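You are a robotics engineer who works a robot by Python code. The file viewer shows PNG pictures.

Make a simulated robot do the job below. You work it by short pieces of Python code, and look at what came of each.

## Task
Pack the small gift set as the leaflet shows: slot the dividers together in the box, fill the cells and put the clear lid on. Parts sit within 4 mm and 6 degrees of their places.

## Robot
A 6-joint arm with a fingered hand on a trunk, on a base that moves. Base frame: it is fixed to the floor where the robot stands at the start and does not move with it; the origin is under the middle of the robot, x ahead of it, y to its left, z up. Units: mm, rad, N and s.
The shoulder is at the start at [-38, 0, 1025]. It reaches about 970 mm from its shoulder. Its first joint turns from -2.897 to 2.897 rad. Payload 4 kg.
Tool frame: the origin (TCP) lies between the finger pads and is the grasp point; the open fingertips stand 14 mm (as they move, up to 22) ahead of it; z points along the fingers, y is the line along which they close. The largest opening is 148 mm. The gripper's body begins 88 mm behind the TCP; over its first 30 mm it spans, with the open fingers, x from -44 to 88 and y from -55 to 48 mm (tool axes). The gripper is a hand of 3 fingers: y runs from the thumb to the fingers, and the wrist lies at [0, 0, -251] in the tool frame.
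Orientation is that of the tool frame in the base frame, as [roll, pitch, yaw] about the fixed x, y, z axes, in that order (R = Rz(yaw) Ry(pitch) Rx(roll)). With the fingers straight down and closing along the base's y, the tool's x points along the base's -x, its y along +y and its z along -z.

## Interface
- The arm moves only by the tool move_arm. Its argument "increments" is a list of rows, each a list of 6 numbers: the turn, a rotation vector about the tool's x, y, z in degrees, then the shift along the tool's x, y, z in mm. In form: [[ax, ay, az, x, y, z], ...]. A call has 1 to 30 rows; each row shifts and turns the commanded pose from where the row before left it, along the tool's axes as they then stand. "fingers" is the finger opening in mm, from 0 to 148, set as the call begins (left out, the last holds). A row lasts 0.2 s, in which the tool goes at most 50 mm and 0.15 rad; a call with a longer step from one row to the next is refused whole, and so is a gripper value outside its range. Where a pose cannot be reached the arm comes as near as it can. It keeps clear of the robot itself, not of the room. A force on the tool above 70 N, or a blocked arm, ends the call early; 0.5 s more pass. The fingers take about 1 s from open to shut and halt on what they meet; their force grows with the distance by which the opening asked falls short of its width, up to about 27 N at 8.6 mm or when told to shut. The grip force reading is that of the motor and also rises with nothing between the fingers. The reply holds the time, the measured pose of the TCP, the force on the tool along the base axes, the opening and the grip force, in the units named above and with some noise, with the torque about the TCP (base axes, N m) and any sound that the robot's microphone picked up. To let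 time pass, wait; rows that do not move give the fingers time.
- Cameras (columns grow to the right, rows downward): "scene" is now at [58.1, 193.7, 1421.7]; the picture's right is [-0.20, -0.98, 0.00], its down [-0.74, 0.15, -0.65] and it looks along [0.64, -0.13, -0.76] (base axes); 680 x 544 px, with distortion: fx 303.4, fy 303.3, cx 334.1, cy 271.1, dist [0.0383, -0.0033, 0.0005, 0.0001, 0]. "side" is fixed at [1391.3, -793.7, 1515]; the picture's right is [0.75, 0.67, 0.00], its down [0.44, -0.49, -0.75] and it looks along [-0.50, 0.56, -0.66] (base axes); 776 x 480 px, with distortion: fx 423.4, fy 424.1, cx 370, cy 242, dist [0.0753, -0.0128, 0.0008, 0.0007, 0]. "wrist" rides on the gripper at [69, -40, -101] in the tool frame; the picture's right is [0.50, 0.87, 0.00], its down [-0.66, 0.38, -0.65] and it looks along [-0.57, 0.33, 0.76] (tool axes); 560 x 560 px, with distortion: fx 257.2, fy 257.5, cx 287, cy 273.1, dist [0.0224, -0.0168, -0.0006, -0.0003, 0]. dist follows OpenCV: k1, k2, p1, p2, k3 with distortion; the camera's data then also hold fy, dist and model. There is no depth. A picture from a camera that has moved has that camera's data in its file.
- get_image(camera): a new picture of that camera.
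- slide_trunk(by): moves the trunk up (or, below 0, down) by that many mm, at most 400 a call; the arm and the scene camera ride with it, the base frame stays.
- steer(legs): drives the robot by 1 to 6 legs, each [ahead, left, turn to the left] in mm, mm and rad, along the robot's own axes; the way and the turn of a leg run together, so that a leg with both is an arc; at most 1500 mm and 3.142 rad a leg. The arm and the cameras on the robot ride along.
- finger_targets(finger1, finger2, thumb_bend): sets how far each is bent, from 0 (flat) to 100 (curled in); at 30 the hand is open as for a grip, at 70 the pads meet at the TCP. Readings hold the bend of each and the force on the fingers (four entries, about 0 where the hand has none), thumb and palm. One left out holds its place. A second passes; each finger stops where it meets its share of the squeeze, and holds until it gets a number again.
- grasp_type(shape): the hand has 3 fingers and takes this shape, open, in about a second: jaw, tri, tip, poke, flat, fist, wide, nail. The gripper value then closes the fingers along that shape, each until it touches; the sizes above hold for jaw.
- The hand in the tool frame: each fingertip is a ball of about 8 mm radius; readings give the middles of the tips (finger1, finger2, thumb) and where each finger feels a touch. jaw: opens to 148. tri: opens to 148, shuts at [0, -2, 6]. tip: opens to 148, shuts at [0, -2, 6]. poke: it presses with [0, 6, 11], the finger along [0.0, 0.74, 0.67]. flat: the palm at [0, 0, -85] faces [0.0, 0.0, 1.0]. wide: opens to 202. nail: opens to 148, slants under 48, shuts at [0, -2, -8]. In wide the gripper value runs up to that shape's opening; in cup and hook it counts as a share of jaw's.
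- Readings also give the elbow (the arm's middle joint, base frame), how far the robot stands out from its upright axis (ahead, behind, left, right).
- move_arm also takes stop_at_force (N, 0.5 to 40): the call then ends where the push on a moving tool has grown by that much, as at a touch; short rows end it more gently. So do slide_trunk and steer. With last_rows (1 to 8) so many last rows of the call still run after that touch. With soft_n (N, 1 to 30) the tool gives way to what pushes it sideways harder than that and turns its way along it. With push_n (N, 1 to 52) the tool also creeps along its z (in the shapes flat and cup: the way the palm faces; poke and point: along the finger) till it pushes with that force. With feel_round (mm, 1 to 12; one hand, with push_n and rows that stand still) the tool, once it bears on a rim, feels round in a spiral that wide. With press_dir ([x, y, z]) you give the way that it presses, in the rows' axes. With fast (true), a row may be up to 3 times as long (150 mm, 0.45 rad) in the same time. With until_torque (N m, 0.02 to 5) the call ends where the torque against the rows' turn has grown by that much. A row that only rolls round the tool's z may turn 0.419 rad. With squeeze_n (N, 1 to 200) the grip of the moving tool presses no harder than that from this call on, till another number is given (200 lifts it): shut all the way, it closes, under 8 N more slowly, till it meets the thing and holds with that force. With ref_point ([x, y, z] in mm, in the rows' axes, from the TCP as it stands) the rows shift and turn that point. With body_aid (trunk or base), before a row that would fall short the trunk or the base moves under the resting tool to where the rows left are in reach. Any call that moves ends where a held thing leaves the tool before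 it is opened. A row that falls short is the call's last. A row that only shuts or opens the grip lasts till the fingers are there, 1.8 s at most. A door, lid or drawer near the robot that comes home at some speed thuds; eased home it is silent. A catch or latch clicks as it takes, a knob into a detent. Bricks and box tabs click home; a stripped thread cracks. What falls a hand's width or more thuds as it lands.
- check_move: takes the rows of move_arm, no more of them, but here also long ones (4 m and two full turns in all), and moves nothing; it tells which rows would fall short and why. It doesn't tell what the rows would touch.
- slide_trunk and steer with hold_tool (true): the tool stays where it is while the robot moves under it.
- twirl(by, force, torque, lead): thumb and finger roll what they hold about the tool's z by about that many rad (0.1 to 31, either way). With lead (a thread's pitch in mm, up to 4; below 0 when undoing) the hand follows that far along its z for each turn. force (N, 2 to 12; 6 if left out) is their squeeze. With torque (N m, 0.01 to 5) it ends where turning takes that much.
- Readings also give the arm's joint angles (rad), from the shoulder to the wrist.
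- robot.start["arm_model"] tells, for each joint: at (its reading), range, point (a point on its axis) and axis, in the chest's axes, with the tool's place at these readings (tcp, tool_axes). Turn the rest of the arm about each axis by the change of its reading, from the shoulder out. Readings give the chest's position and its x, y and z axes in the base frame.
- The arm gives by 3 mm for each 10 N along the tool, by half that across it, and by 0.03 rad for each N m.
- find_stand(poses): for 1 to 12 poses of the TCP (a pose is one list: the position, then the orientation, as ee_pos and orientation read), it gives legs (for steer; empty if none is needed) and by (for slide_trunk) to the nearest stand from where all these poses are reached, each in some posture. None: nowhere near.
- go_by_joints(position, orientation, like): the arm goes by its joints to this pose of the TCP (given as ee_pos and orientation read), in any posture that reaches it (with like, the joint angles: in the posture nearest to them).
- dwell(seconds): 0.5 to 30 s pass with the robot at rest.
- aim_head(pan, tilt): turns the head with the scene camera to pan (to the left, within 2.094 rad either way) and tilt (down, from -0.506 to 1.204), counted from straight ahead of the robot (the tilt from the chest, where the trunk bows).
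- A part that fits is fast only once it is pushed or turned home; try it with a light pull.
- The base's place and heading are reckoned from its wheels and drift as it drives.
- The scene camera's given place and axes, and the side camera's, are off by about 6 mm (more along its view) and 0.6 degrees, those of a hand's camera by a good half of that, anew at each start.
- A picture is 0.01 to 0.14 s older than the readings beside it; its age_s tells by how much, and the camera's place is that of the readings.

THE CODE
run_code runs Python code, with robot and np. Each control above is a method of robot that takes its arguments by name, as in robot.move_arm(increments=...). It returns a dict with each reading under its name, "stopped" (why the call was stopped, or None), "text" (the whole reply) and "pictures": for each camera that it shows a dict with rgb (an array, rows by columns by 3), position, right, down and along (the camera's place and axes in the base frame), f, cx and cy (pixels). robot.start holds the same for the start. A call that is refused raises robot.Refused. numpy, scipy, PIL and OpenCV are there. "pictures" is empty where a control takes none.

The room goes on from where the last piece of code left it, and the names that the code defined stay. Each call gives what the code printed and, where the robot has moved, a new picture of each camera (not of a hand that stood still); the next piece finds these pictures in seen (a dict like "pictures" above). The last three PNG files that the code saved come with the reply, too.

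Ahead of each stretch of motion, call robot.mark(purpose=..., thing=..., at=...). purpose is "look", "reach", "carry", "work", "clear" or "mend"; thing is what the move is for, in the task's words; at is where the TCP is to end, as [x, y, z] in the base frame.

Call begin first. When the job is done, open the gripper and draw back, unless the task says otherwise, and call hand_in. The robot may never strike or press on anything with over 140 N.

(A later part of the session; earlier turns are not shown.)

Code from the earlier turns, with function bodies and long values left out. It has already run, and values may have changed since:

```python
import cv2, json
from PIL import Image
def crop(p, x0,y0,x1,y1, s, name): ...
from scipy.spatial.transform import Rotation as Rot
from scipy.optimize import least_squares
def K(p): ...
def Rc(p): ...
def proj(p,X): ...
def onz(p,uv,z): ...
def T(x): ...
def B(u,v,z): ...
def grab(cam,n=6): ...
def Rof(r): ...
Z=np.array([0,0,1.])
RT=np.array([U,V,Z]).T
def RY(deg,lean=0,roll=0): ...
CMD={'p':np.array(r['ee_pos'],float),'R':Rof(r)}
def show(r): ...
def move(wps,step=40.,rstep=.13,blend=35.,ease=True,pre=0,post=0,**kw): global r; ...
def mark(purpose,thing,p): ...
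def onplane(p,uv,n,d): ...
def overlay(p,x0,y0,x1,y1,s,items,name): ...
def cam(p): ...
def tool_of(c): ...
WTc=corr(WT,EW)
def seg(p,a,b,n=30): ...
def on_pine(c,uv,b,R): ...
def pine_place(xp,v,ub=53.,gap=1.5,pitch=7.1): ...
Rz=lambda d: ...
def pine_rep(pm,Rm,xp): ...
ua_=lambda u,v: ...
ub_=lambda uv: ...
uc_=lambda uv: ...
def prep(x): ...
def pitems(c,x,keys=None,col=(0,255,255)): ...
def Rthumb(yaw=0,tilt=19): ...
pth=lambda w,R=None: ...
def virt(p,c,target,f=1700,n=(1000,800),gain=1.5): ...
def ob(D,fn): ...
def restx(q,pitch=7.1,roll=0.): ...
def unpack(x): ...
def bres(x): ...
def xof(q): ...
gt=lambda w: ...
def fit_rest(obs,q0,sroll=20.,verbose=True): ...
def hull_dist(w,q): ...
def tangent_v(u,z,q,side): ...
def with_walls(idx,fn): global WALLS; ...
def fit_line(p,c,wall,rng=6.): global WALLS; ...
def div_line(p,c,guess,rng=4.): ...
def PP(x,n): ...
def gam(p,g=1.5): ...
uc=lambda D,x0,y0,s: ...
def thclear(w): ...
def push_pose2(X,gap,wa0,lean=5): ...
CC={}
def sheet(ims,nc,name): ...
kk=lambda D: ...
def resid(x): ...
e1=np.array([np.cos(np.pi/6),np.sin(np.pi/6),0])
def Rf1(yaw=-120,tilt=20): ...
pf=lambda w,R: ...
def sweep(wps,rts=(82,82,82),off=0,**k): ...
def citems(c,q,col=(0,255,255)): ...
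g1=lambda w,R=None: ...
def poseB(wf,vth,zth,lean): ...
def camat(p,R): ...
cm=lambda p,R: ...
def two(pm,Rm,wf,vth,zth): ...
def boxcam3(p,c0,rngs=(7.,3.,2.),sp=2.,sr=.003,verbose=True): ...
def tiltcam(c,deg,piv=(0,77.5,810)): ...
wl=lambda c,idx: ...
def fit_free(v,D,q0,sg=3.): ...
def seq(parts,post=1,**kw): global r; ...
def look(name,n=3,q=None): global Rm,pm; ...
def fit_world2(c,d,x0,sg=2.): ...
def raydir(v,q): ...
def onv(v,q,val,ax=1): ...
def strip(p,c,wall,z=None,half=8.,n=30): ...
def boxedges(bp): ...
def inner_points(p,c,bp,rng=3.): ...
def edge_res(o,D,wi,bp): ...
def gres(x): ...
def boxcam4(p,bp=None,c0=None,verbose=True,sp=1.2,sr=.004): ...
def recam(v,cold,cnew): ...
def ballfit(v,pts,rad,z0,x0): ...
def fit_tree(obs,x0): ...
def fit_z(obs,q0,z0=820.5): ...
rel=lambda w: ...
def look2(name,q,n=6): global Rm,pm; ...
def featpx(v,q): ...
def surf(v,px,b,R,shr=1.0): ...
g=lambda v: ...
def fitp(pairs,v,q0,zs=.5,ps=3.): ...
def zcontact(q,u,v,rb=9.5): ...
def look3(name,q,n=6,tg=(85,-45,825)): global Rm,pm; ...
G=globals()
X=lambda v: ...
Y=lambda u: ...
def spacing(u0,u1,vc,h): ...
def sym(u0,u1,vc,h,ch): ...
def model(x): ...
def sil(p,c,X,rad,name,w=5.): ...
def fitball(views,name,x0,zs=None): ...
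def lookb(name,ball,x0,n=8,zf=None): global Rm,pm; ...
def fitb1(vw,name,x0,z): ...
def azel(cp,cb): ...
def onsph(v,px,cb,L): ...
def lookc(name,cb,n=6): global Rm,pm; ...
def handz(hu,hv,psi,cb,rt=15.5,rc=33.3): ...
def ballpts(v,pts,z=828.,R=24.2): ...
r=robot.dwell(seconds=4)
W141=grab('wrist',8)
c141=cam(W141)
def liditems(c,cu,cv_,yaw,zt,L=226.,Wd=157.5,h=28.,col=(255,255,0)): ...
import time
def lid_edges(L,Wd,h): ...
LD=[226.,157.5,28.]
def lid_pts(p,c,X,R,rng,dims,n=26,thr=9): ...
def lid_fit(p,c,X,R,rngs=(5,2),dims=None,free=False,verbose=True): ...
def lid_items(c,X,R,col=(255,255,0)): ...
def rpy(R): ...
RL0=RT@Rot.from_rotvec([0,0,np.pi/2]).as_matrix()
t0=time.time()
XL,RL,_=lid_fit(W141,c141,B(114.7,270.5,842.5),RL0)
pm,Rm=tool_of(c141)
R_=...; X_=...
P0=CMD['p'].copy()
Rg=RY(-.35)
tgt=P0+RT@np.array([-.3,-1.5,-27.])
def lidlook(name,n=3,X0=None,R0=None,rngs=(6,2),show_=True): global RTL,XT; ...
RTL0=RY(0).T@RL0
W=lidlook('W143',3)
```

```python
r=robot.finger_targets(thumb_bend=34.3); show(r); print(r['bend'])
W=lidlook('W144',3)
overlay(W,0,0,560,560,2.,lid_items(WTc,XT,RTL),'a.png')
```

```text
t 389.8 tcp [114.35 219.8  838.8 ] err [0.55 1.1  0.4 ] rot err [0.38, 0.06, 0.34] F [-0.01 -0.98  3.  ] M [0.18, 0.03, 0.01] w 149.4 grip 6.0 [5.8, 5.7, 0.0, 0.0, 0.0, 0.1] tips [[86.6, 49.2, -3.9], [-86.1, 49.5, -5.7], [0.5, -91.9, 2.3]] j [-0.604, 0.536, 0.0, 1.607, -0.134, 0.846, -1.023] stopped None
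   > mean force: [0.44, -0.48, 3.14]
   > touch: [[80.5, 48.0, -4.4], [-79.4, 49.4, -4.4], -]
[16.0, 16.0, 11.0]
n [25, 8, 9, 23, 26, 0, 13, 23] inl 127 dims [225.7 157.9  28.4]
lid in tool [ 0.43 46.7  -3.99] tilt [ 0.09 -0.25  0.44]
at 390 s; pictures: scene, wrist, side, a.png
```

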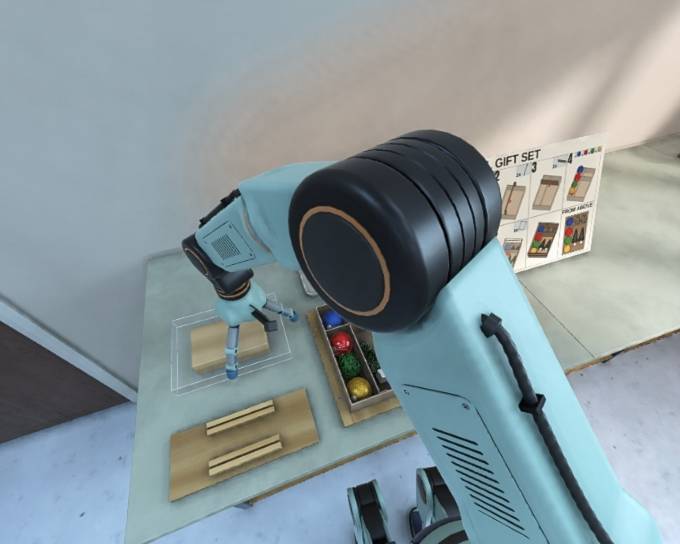

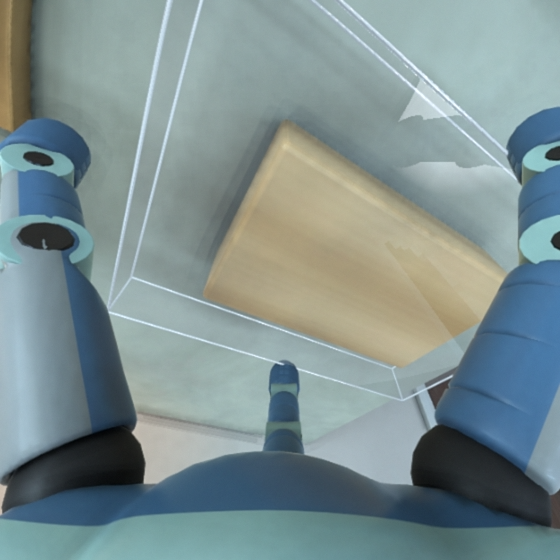

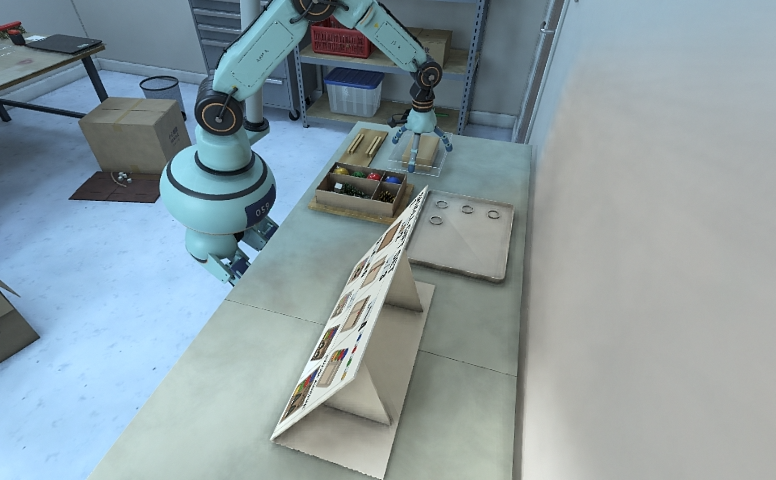

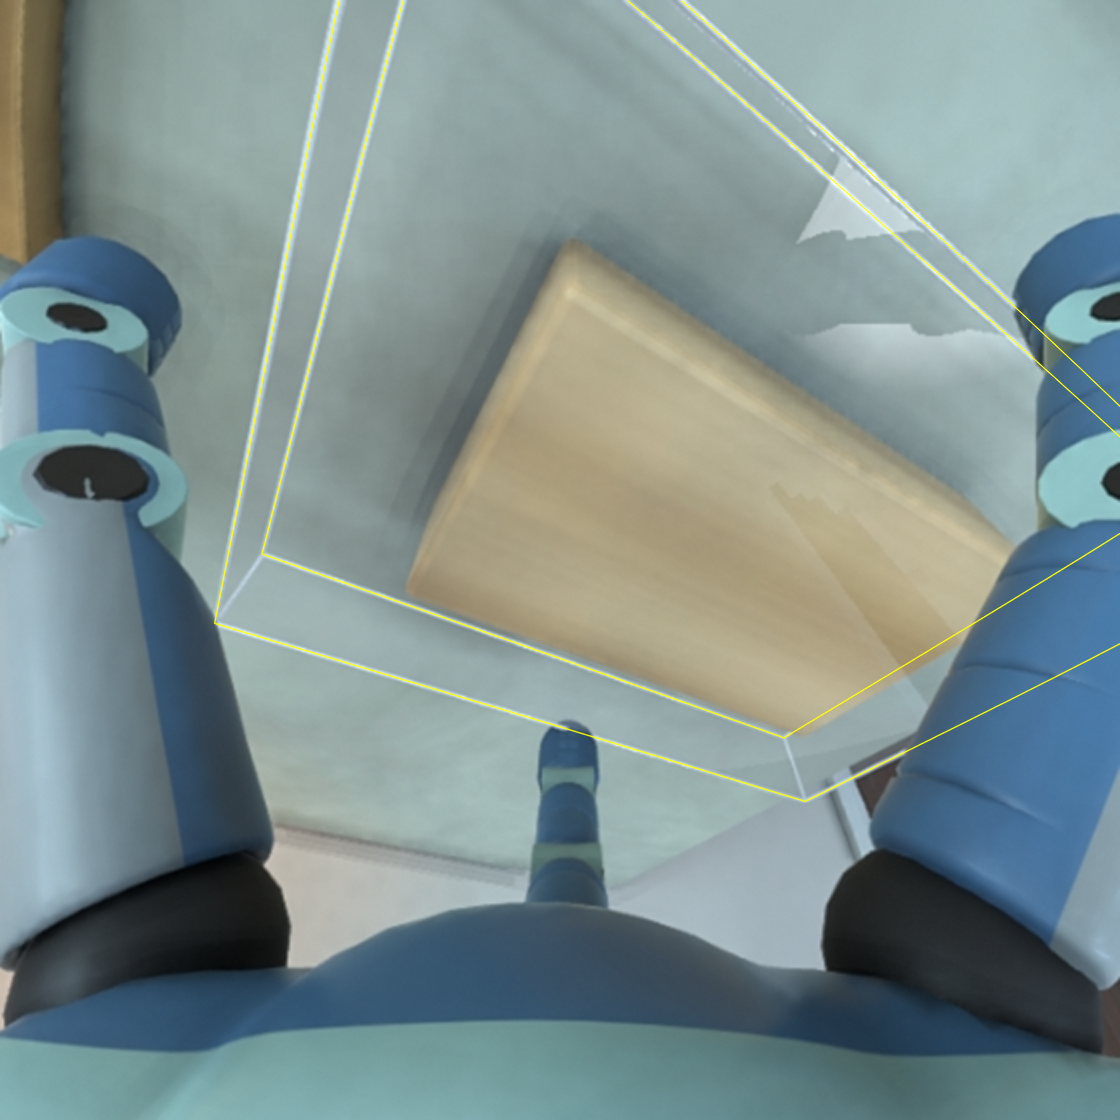

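```python
print(r['text'])
r=robot.finger_targets(thumb_bend=34.3); show(r); print(r['bend'])
W=lidlook('W145',2)
```

```text
t: 389.8
ee_pos: [723.5, 188.1, 838.8]
orientation: [3.135, -0.001, -2.711]
ft_force: [0.4, -0.9, 3.0]
mean force: [0.44, -0.48, 3.14]
ft_torque: [0.15, 0.1, 0.01]
width: 149.4
finger_force: 6.0
shape: fingers
bend: [16.0, 16.0, 11.0]
finger forces: [5.8, 5.7, 0.0, 0.0, 0.0, 0.1]
fingertips: [[86.6, 49.2, -3.9], [-86.1, 49.5, -5.7], [0.5, -91.9, 2.3]]
touch: [[80.5, 48.0, -4.4], [-79.4, 49.4, -4.4], -]
joint angles: [-0.604, 0.536, 0.0, 1.607, -0.134, 0.846, -1.023]
elbow: [563.8, -46.4, 1289.8]
trunk travel left (down, up): [-178.0, 139.0]
robot x, y, heading: [406.5, -225.5, 0.295]
stands out: [513.0, 313.0, 377.0, 260.0]
chest position: [343.5, -245.5, 1032.1]
chest axes: [[0.9401, 0.2855, -0.1865], [-0.2905, 0.9569, 0.0002], [0.1785, 0.054, 0.9825]]
head pan, tilt: [-0.202, 0.86]
stops so far: 1
t 391.1 tcp [114.35 219.8  838.8 ] err [0.55 1.1  0.4 ] rot err [0.38, 0.06, 0.34] F [ 0.14 -0.17  1.9 ] M [0.1, 0.08, 0.0] w 150.2 grip 5.8 [5.9, 5.6, 0.0, 0.0, 0.1, 0.0] tips [[86.6, 49.2, -3.9], [-86.1, 49.5, -5.7], [-0.7, -92.7, 0.9]] j [-0.604, 0.536, 0.0, 1.607, -0.134, 0.846, -1.023] stopped None
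   > mean force: [0.26, -0.66, 2.79]
   > touch: [[80.0, 47.7, -3.4], [-80.0, 48.8, -3.1], -]
[16.0, 16.0, 8.0]
n [25, 8, 9, 22, 26, 0, 13, 23] inl 126 dims [225.7 157.9  28.4]
lid in tool [ 0.41 46.71 -4.03] tilt [ 0.08 -0.26  0.44]
at 391 s; pictures: scene, wrist, side
```

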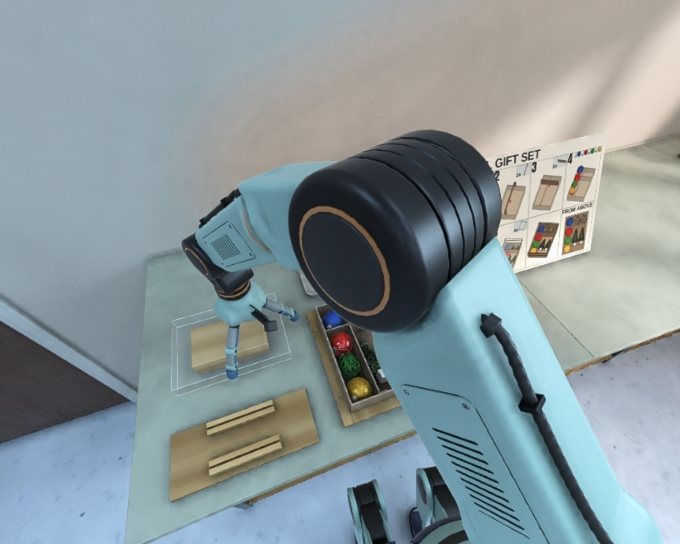

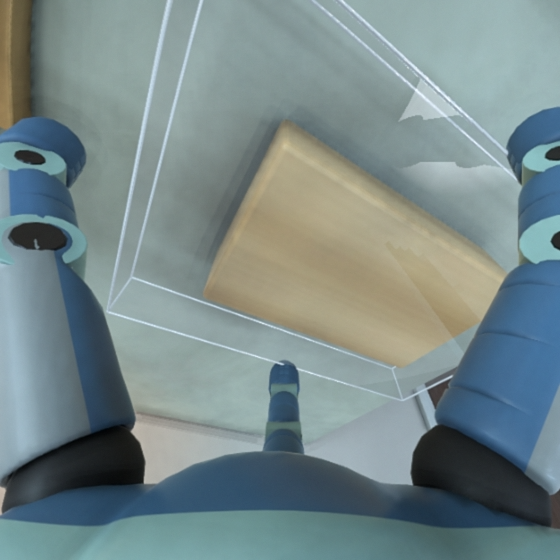

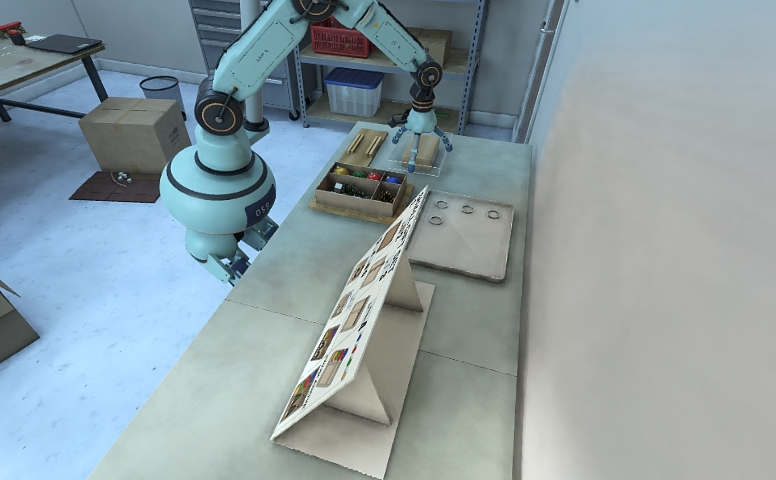

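```python
r=robot.finger_targets(finger1=19,finger2=19,thumb_bend=34.3); show(r); print(r['bend'])
W=lidlook('W146',2)
```

```text
t 392.2 tcp [114.91 220.54 840.1 ] err [1.11 1.84 1.7 ] rot err [0.49, -0.12, 0.34] F [ 0.06 -1.79  5.  ] M [0.25, 0.04, 0.02] w 152.6 grip 4.6 [4.4, 4.4, 0.0, 0.0, 0.0, 0.0] tips [[86.3, 49.9, -2.6], [-85.2, 49.8, -3.4], [-0.7, -92.7, 0.9]] j [-0.602, 0.534, 0.0, 1.607, -0.133, 0.845, -1.026] stopped None
   > mean force: [0.39, -1.02, 3.81]
   > touch: [[79.8, 49.6, -3.5], [-80.3, 49.3, -2.3], -]
[14.0, 14.0, 30.0]
n [25, 6, 9, 22, 26, 0, 12, 23] inl 123 dims [225.7 157.9  28.4]
lid in tool [ 0.49 47.33 -2.79] tilt [ 0.28 -0.16  0.47]
at 392 s; pictures: scene, wrist, side
```

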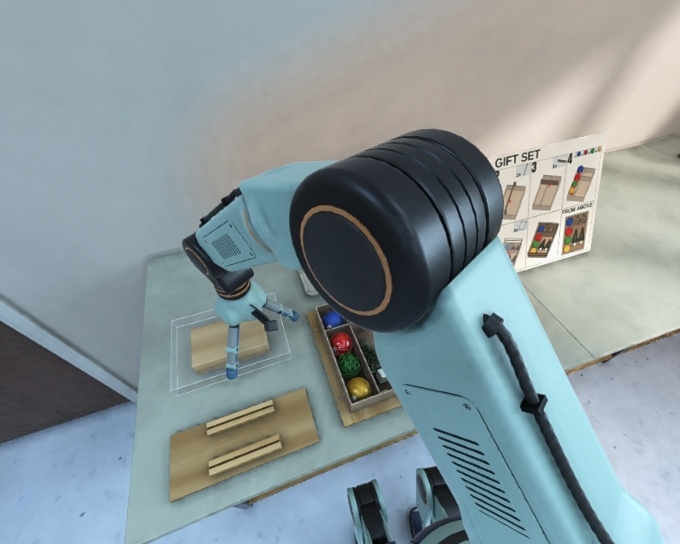

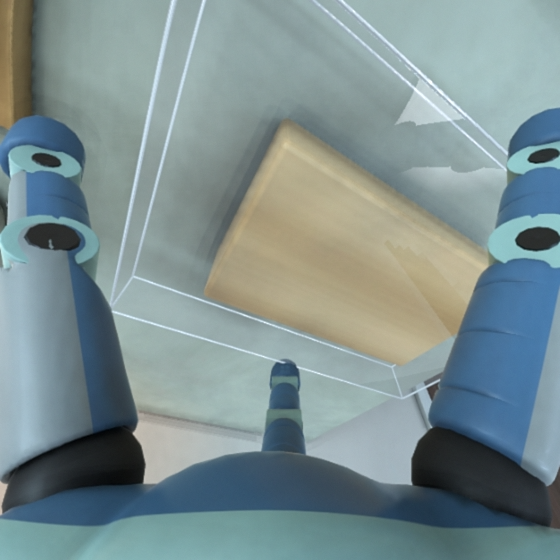

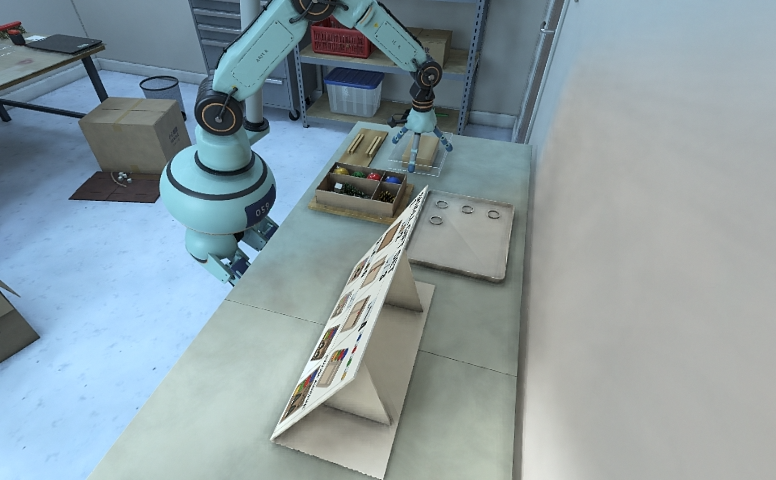

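```python
n1=np.array([.5,-np.cos(np.pi/6),0])
def hubs(lbl,th,f1):
    o=[]
    for uv in th: q=onplane(WTc,uv,np.array([1.,0,0]),9.); o.append((round(-q[1],1),round(q[2],1)))
    o2=[]
    for uv in f1: q=onplane(WTc,uv,n1,9.); o2.append((round(q@e1,1),round(q[2],1)))
    print(lbl,'thumb PIP,DIP',np.array(o).tolist(),'f1',np.array(o2).tolist())
hubs('148',[(50,237),(74,166)],[(513,239),(487,167)])
hubs('174',[(17,236),(8,154)],[(567,240),(560,153)])
hubs('W144',[(46,237),(38,159)],[(567,240),(560,153)])
hubs('W145',[(38,236),(30,157)],[(567,240),(560,153)])
hubs('W146',[(52,236),(46,160)],[(539,238),(543,156)])
W147=grab('wrist',2)
Image.fromarray(np.vstack([np.hstack([cv2.resize(W['rgb'][90:300,0:130],None,fx=2.6,fy=2.6) for W in (W143,W144,W146,W147)]),np.hstack([cv2.resize(W['rgb'][90:300,430:560],None,fx=2.6,fy=2.6) for W in (W143,W144,W146,W147)])])).save('a.png')
```

```text
148 thumb PIP,DIP [[67.0, -46.2], [78.6, -15.7]] f1 [[67.2, -47.4], [78.0, -16.2]]
174 thumb PIP,DIP [[71.5, -49.2], [90.6, -23.4]] f1 [[74.0, -52.8], [91.4, -24.6]]
W144 thumb PIP,DIP [[67.5, -46.6], [85.6, -19.9]] f1 [[74.0, -52.8], [91.4, -24.6]]
W145 thumb PIP,DIP [[68.8, -47.1], [87.1, -20.6]] f1 [[74.0, -52.8], [91.4, -24.6]]
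W146 thumb PIP,DIP [[66.9, -45.7], [84.2, -18.8]] f1 [[70.8, -49.8], [88.6, -22.8]]
at 392 s; pictures: a.png
```

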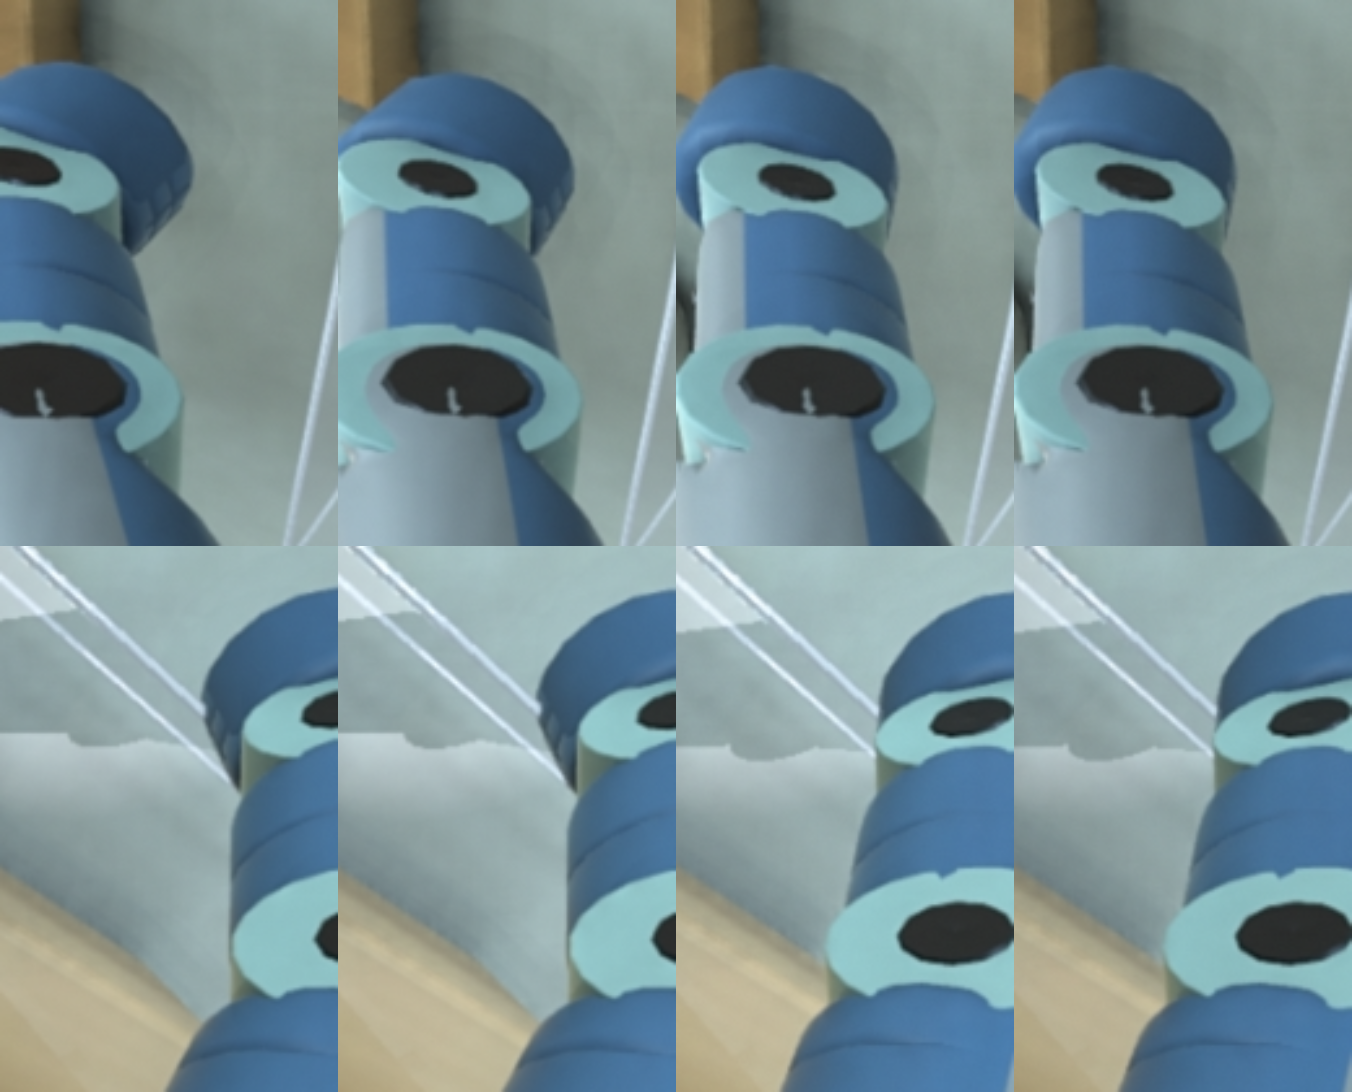

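```python
move([],pre=3,fingers=131,squeeze_n=16); print(r['bend'],r['shape'])
W=lidlook('W148',2)
Image.fromarray(W['rgb']).resize((1120,1120),Image.BICUBIC).save('a.png')
```

```text
t 397.9 tcp [114.28 220.61 840.3 ] err [0.48 1.91 1.9 ] rot err [0.32, -0.17, 0.46] F [1.38 1.57 3.2 ] M [0.14, 0.04, 0.03] w 170.2 grip 15.8 [11.1, 11.1, 0.1, 0.0, 4.4, 0.0] tips [[85.1, 46.2, -3.8], [-85.1, 45.7, -3.8], [0.1, -75.5, 6.7]] j [-0.606, 0.536, 0.0, 1.607, -0.136, 0.845, -1.021] stopped None
   > mean force: [-0.06, 0.06, 0.95]
   > touch: [[80.0, 46.8, -3.8], [-79.9, 45.8, -2.2], [0.3, -70.2, 6.5]]
   > joints allow a turn about the tool's z of: [4.014, -1.92]
[17.0, 18.0, 27.0] wide
n [25, 9, 9, 20, 26, 0, 13, 23] inl 124 dims [225.7 157.9  28.4]
lid in tool [ 0.52 44.   -3.32] tilt [ 0.1  -0.16  0.42]
at 398 s; pictures: scene, wrist, side, a.png
```

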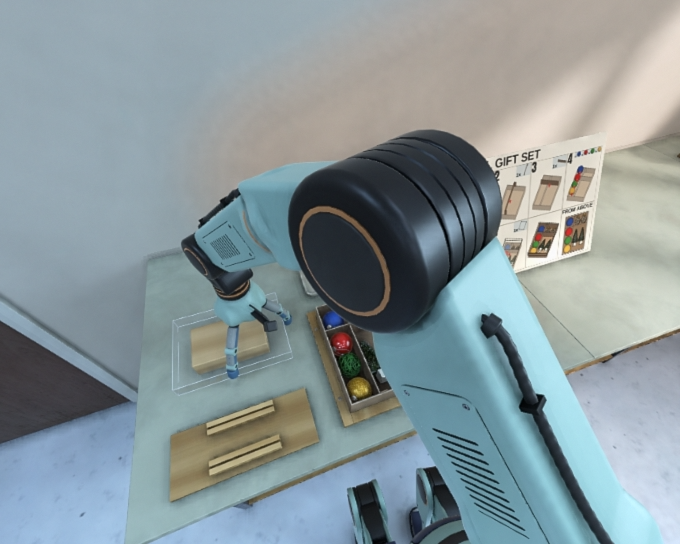

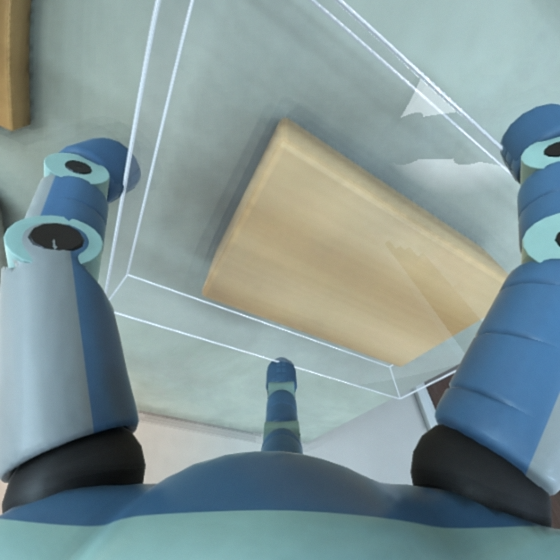

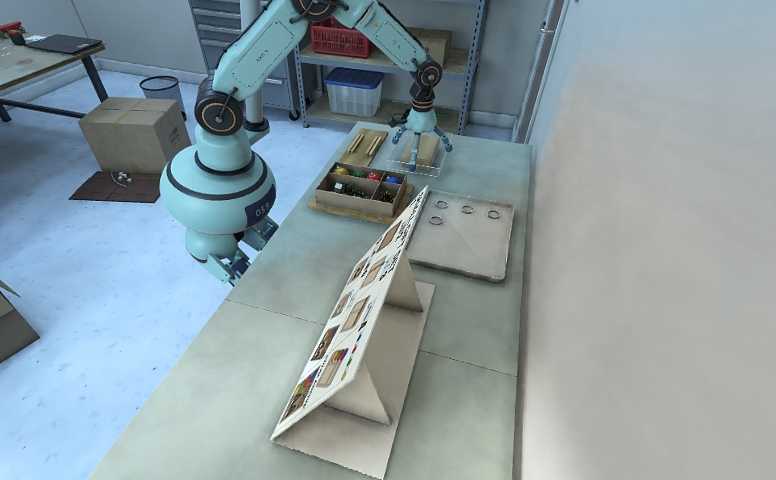

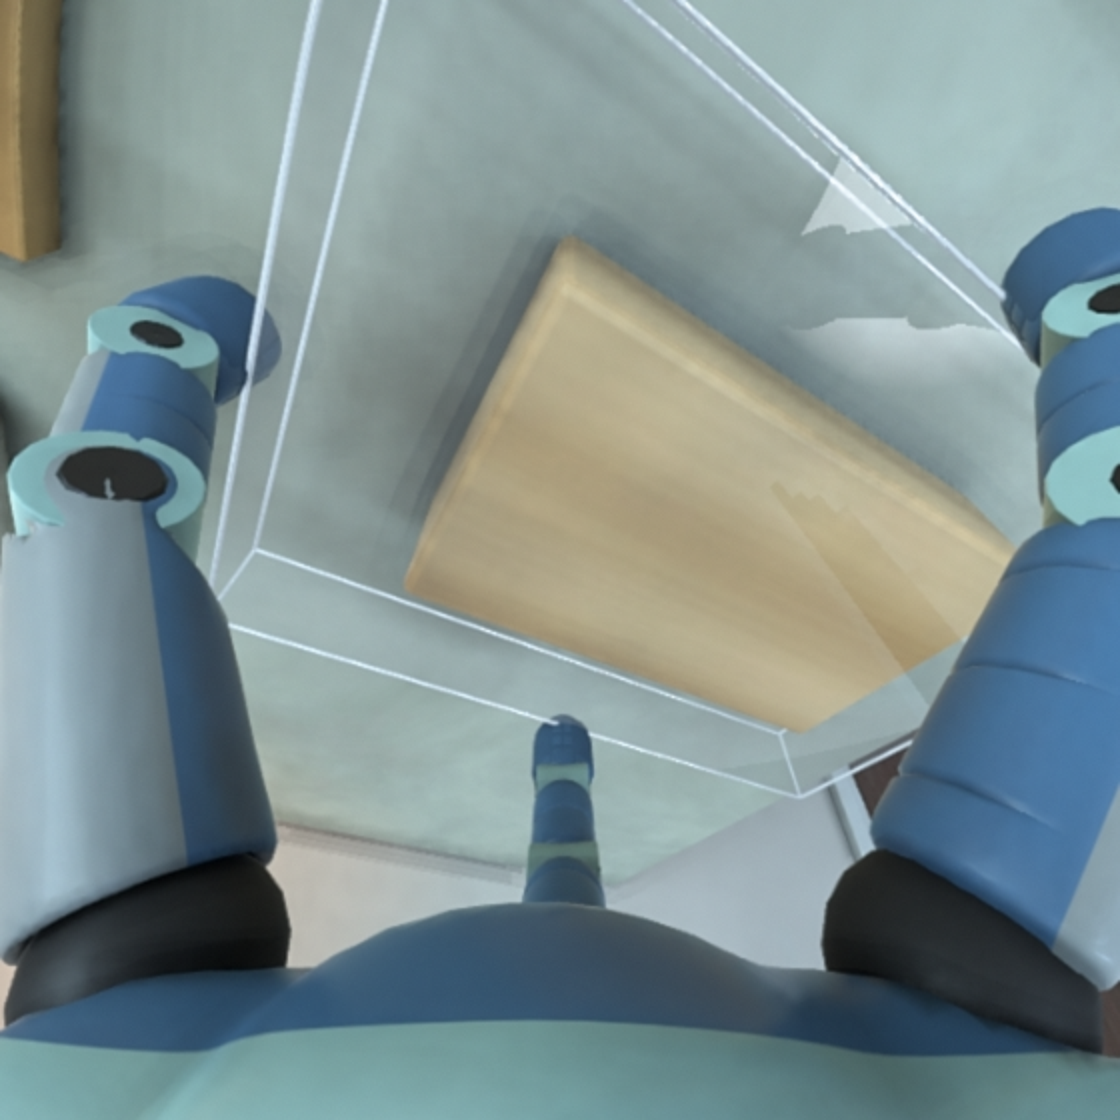

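```python
mark('carry','clear lid',B(-41,1,853))
move([(CMD['p']+Z*10,Rg)],step=4,post=2)
W=lidlook('W149',2)
W=lidlook('W150',2)
```

```text
t 399.6 tcp [114.07 220.38 852.9 ] err [0.27 1.68 4.5 ] rot err [0.95, -0.98, 0.35] F [-1.71 -2.29  9.9 ] M [0.54, -0.43, 0.02] w 133.7 grip 15.1 [7.3, 9.7, 0.0, 0.1, 8.9, 0.0] tips [[65.4, 35.1, 8.6], [-67.4, 37.1, 6.4], [0.1, -59.5, 7.9]] j [-0.606, 0.506, 0.0, 1.618, -0.131, 0.843, -1.026] stopped None
   > mean force: [-0.87, -1.79, 8.53]
   > touch: [[59.4, 35.0, 9.7], [-67.8, 41.1, 13.9], [-0.7, -54.1, 7.7]]
   > joints allow a turn about the tool's z of: [4.014, -1.92]
n [20, 0, 0, 0, 23, 2, 0, 0] inl 44 dims [225.7 157.9  28.4]
lid in tool [-12.81  58.09   6.38] tilt [1.47 2.96 8.55]
n [23, 12, 9, 5, 26, 12, 10, 26] inl 117 dims [225.7 157.9  28.4]
lid in tool [-24.91  56.63   7.32] tilt [1.32 8.45 8.97]
at 400 s; pictures: scene, wrist, side
```

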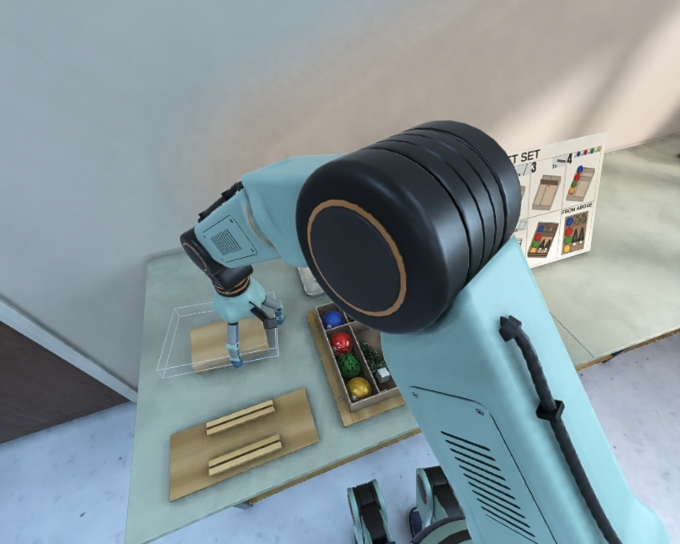

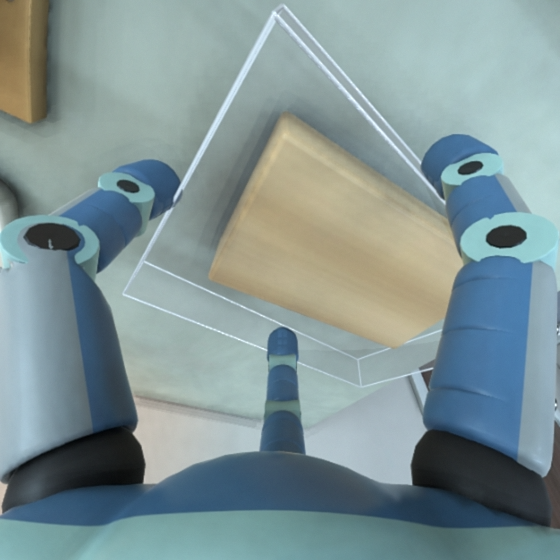

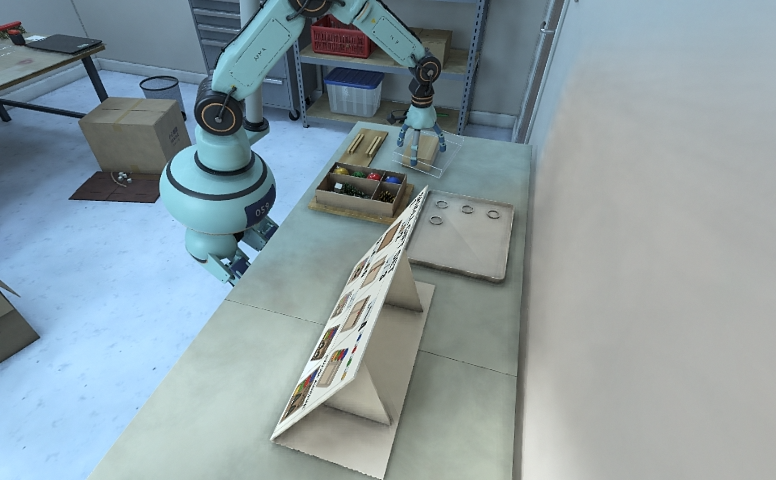

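```python
mark('mend','clear lid',CMD['p'])
move([],pre=1,fingers=150,squeeze_n=6)
move([],pre=1,fingers=172)
move([],pre=2,fingers=200)
W151=grab('wrist',6); c151=cam(W151); pm,Rm=tool_of(c151); print(T(pm))
best=None
X0=np.array([-22,57,8.]); R0=Rot.from_rotvec([0,0,np.radians(9)]).as_matrix()@RTL0
XT,RTL,_=lid_fit(W151,WTc,X0,R0,rngs=(14,8,4,2)); print(XT,Rot.from_matrix(RTL@RTL0.T).as_rotvec(degrees=True)); XL,RL=pm+Rm@XT,Rm@RTL; print(T(XL),rpy(RL))
overlay(W151,0,0,560,560,2.,lid_items(WTc,XT,RTL),'a.png')
```

```text
t 402.5 tcp [115.67 220.52 857.  ] err [1.87 1.82 8.6 ] rot err [1.86, -1.78, 0.43] F [ 0.17  0.36 -0.4 ] M [0.01, 0.02, -0.02] w 149.2 grip 0.1 [0.0, 0.0, 0.1, 0.1, 0.0, 0.1] tips [[71.8, 42.1, 5.0], [-72.0, 42.2, 6.3], [-0.5, -83.1, 5.1]] j [-0.602, 0.489, 0.0, 1.637, -0.124, 0.822, -1.033] stopped None
   > mean force: [-0.3, -0.81, 1.1]
   > joints allow a turn about the tool's z of: [4.014, -1.92]
t 403.5 tcp [115.67 220.52 857.1 ] err [1.87 1.82 8.7 ] rot err [1.86, -1.78, 0.43] F [ 0.29 -0.57 -0.3 ] M [0.02, 0.02, -0.02] w 172.3 grip 0.0 [0.1, 0.1, 0.0, 0.0, 0.0, 0.1] tips [[80.7, 47.0, -1.5], [-80.9, 47.4, -1.0], [-0.3, -94.0, -0.7]] j [-0.602, 0.489, 0.0, 1.637, -0.124, 0.82, -1.035] stopped None
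   > mean force: [0.33, 0.02, 0.07]
   > joints allow a turn about the tool's z of: [4.014, -1.92]
t 404.5 tcp [115.67 220.52 857.  ] err [1.87 1.82 8.6 ] rot err [1.86, -1.78, 0.43] F [ 0.01 -0.22  0.5 ] M [0.0, -0.02, 0.0] w 199.0 grip 0.1 [0.1, 0.0, 0.0, 0.0, 0.0, 0.0] tips [[92.9, 53.4, -10.4], [-94.7, 54.5, -10.7], [-0.3, -108.8, -13.6]] j [-0.602, 0.489, 0.0, 1.637, -0.124, 0.82, -1.035] stopped None
   > mean force: [-0.12, -0.04, 0.05]
   > joints allow a turn about the tool's z of: [4.014, -1.92]
[114.65 222.1  854.88]
n [4, 14, 1, 1, 4, 19, 2, 2] inl 35 dims [225.7 157.9  28.4]
[-29.15  88.16  12.4 ] [ 6.75  6.53 15.32]
[143.9  310.66 846.  ] [ 4.45  5.42 75.03]
at 405 s; pictures: scene, wrist, side, a.png
```

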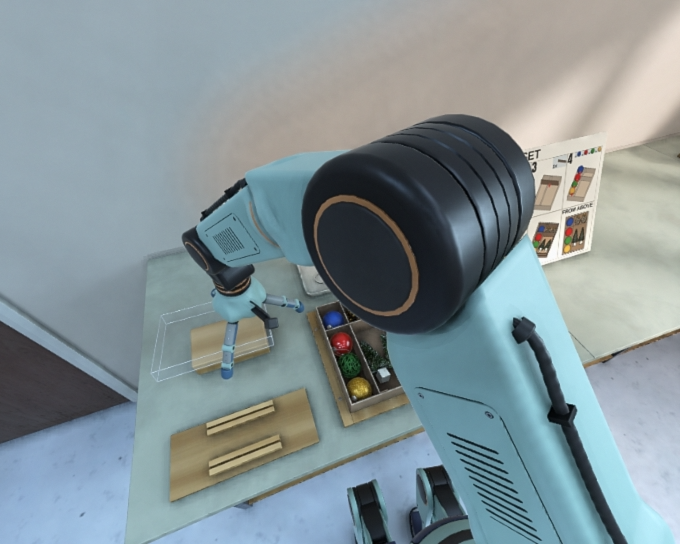

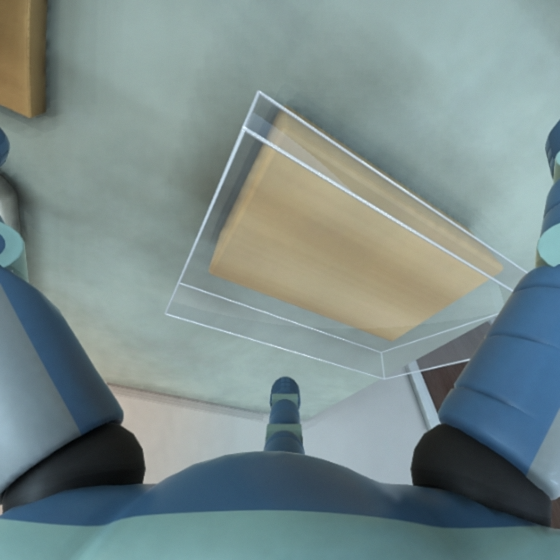

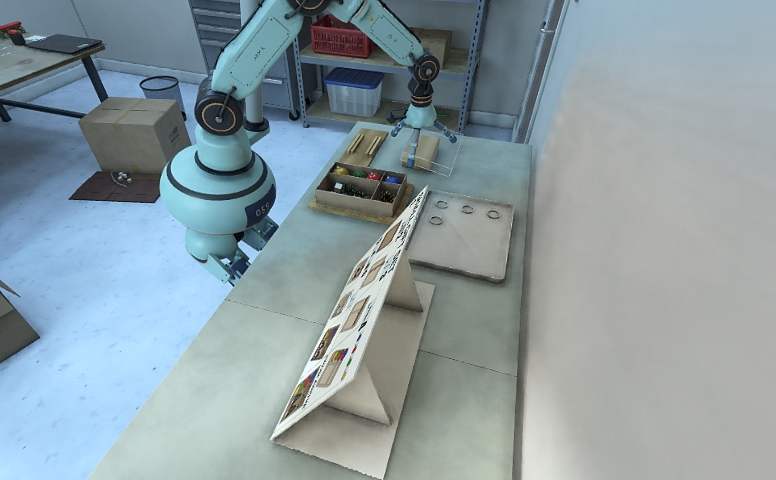

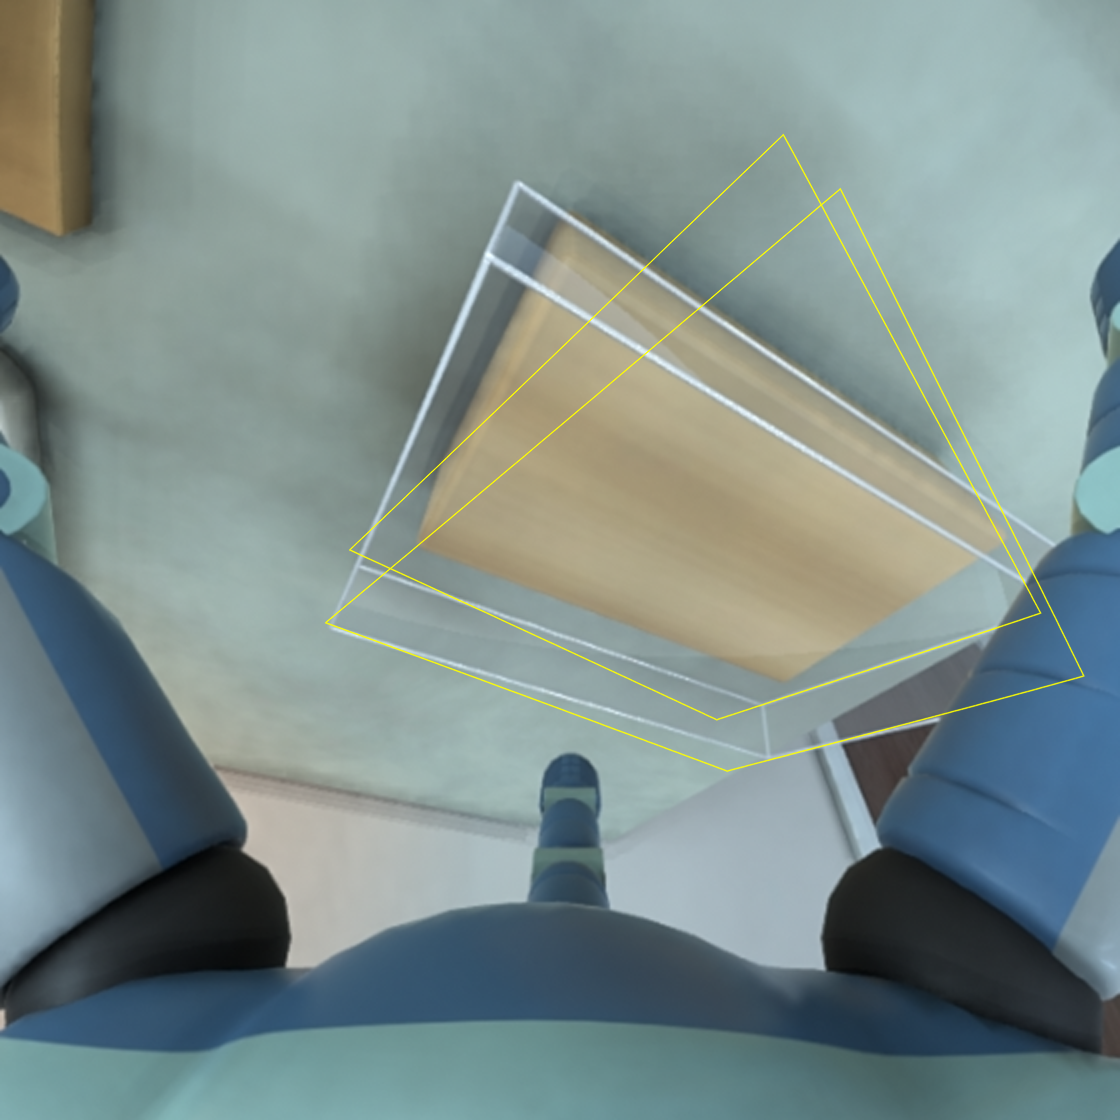

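```python
def lid_from(c,obs,X0,R0):
    E={'FRt':(-1,1,0),'FRb':(-1,1,1),'BRt':(-1,-1,0),'BRb':(-1,-1,1),'BLt':(1,-1,0),'BLb':(1,-1,1),'FLt':(1,1,0),'FLb':(1,1,1)}
    f=lambda x:np.concatenate([proj(c,[X0+x[:3]+Rot.from_rotvec(x[3:]).as_matrix()@R0@np.array([E[k][0]*LD[0]/2,E[k][1]*LD[1]/2,-E[k][2]*LD[2]])])[0]-np.array(uv) for k,uv in obs.items()])
    s=least_squares(f,np.zeros(6)); print(s.fun.round(1)); return X0+s.x[:3],Rot.from_rotvec(s.x[3:]).as_matrix()@R0
h2=lambda x,y:((x+.5)/2-.5,(y+.5)/2-.5)
XT,RTL=lid_from(WTc,dict(FRt=h2(490,257),FRb=h2(518,183),BRt=h2(330,626),BRb=h2(360,567),BLt=h2(768,756),BLb=h2(763,705)),np.array([-30,70,10.]),RTL0)
XT,RTL,_=lid_fit(W151,WTc,XT,RTL,rngs=(4,2)); XL,RL=pm+Rm@XT,Rm@RTL; print(T(XL),rpy(RL))
print([T(XL+RL@a).round(1).tolist() for a,b in lid_edges(*LD)])
overlay(W151,0,0,560,560,2.,lid_items(WTc,XT,RTL),'a.png')
# the block
for nm,W,c,px in (('W141',W141,c141,[(623/2.2,275/2.2),(468/2.2,575/2.2),(860/2.2,740/2.2),(1085/2.2,575/2.2)]),):
    print([T(onz(c,q,841.3)).round(1).tolist() for q in px])
S151=grab('scene',10); D151=grab('side',10); crop(S151,135,270,310,400,6,'b.png'); crop(D151,380,105,490,190,9,'c.png')
print(T(r['ee_pos']),rpy(Rof(r)),rpy(Rm),rpy(CMD['R']))
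```

```text
[-0.2 -0.2  0.2  0.4  0.8  0.6 -1.2 -1.   0.5  0.4 -0.3 -0.4]
n [26, 15, 17, 26, 26, 20, 22, 26] inl 178 dims [225.7 157.9  28.4]
[149.56 296.39 844.34] [11.92 -0.07 89.72]
[[226.2, 183.2, 827.9], [227.4, 408.9, 828.2], [72.9, 409.6, 860.8], [71.8, 183.9, 860.5], [220.4, 183.2, 800.1], [221.5, 408.9, 800.4], [67.0, 409.7, 833.0], [65.9, 184.0, 832.7]]
[[71.2, 197.5, 841.3], [155.4, 196.3, 841.3], [157.6, 344.8, 841.3], [71.2, 342.6, 841.3]]
[115.67 220.52 857.  ] [ 178.13    1.78 -179.95] [ 178.26    1.64 -179.88] [180.     0.   179.65]
at 405 s; pictures: a.png, b.png, c.png
```

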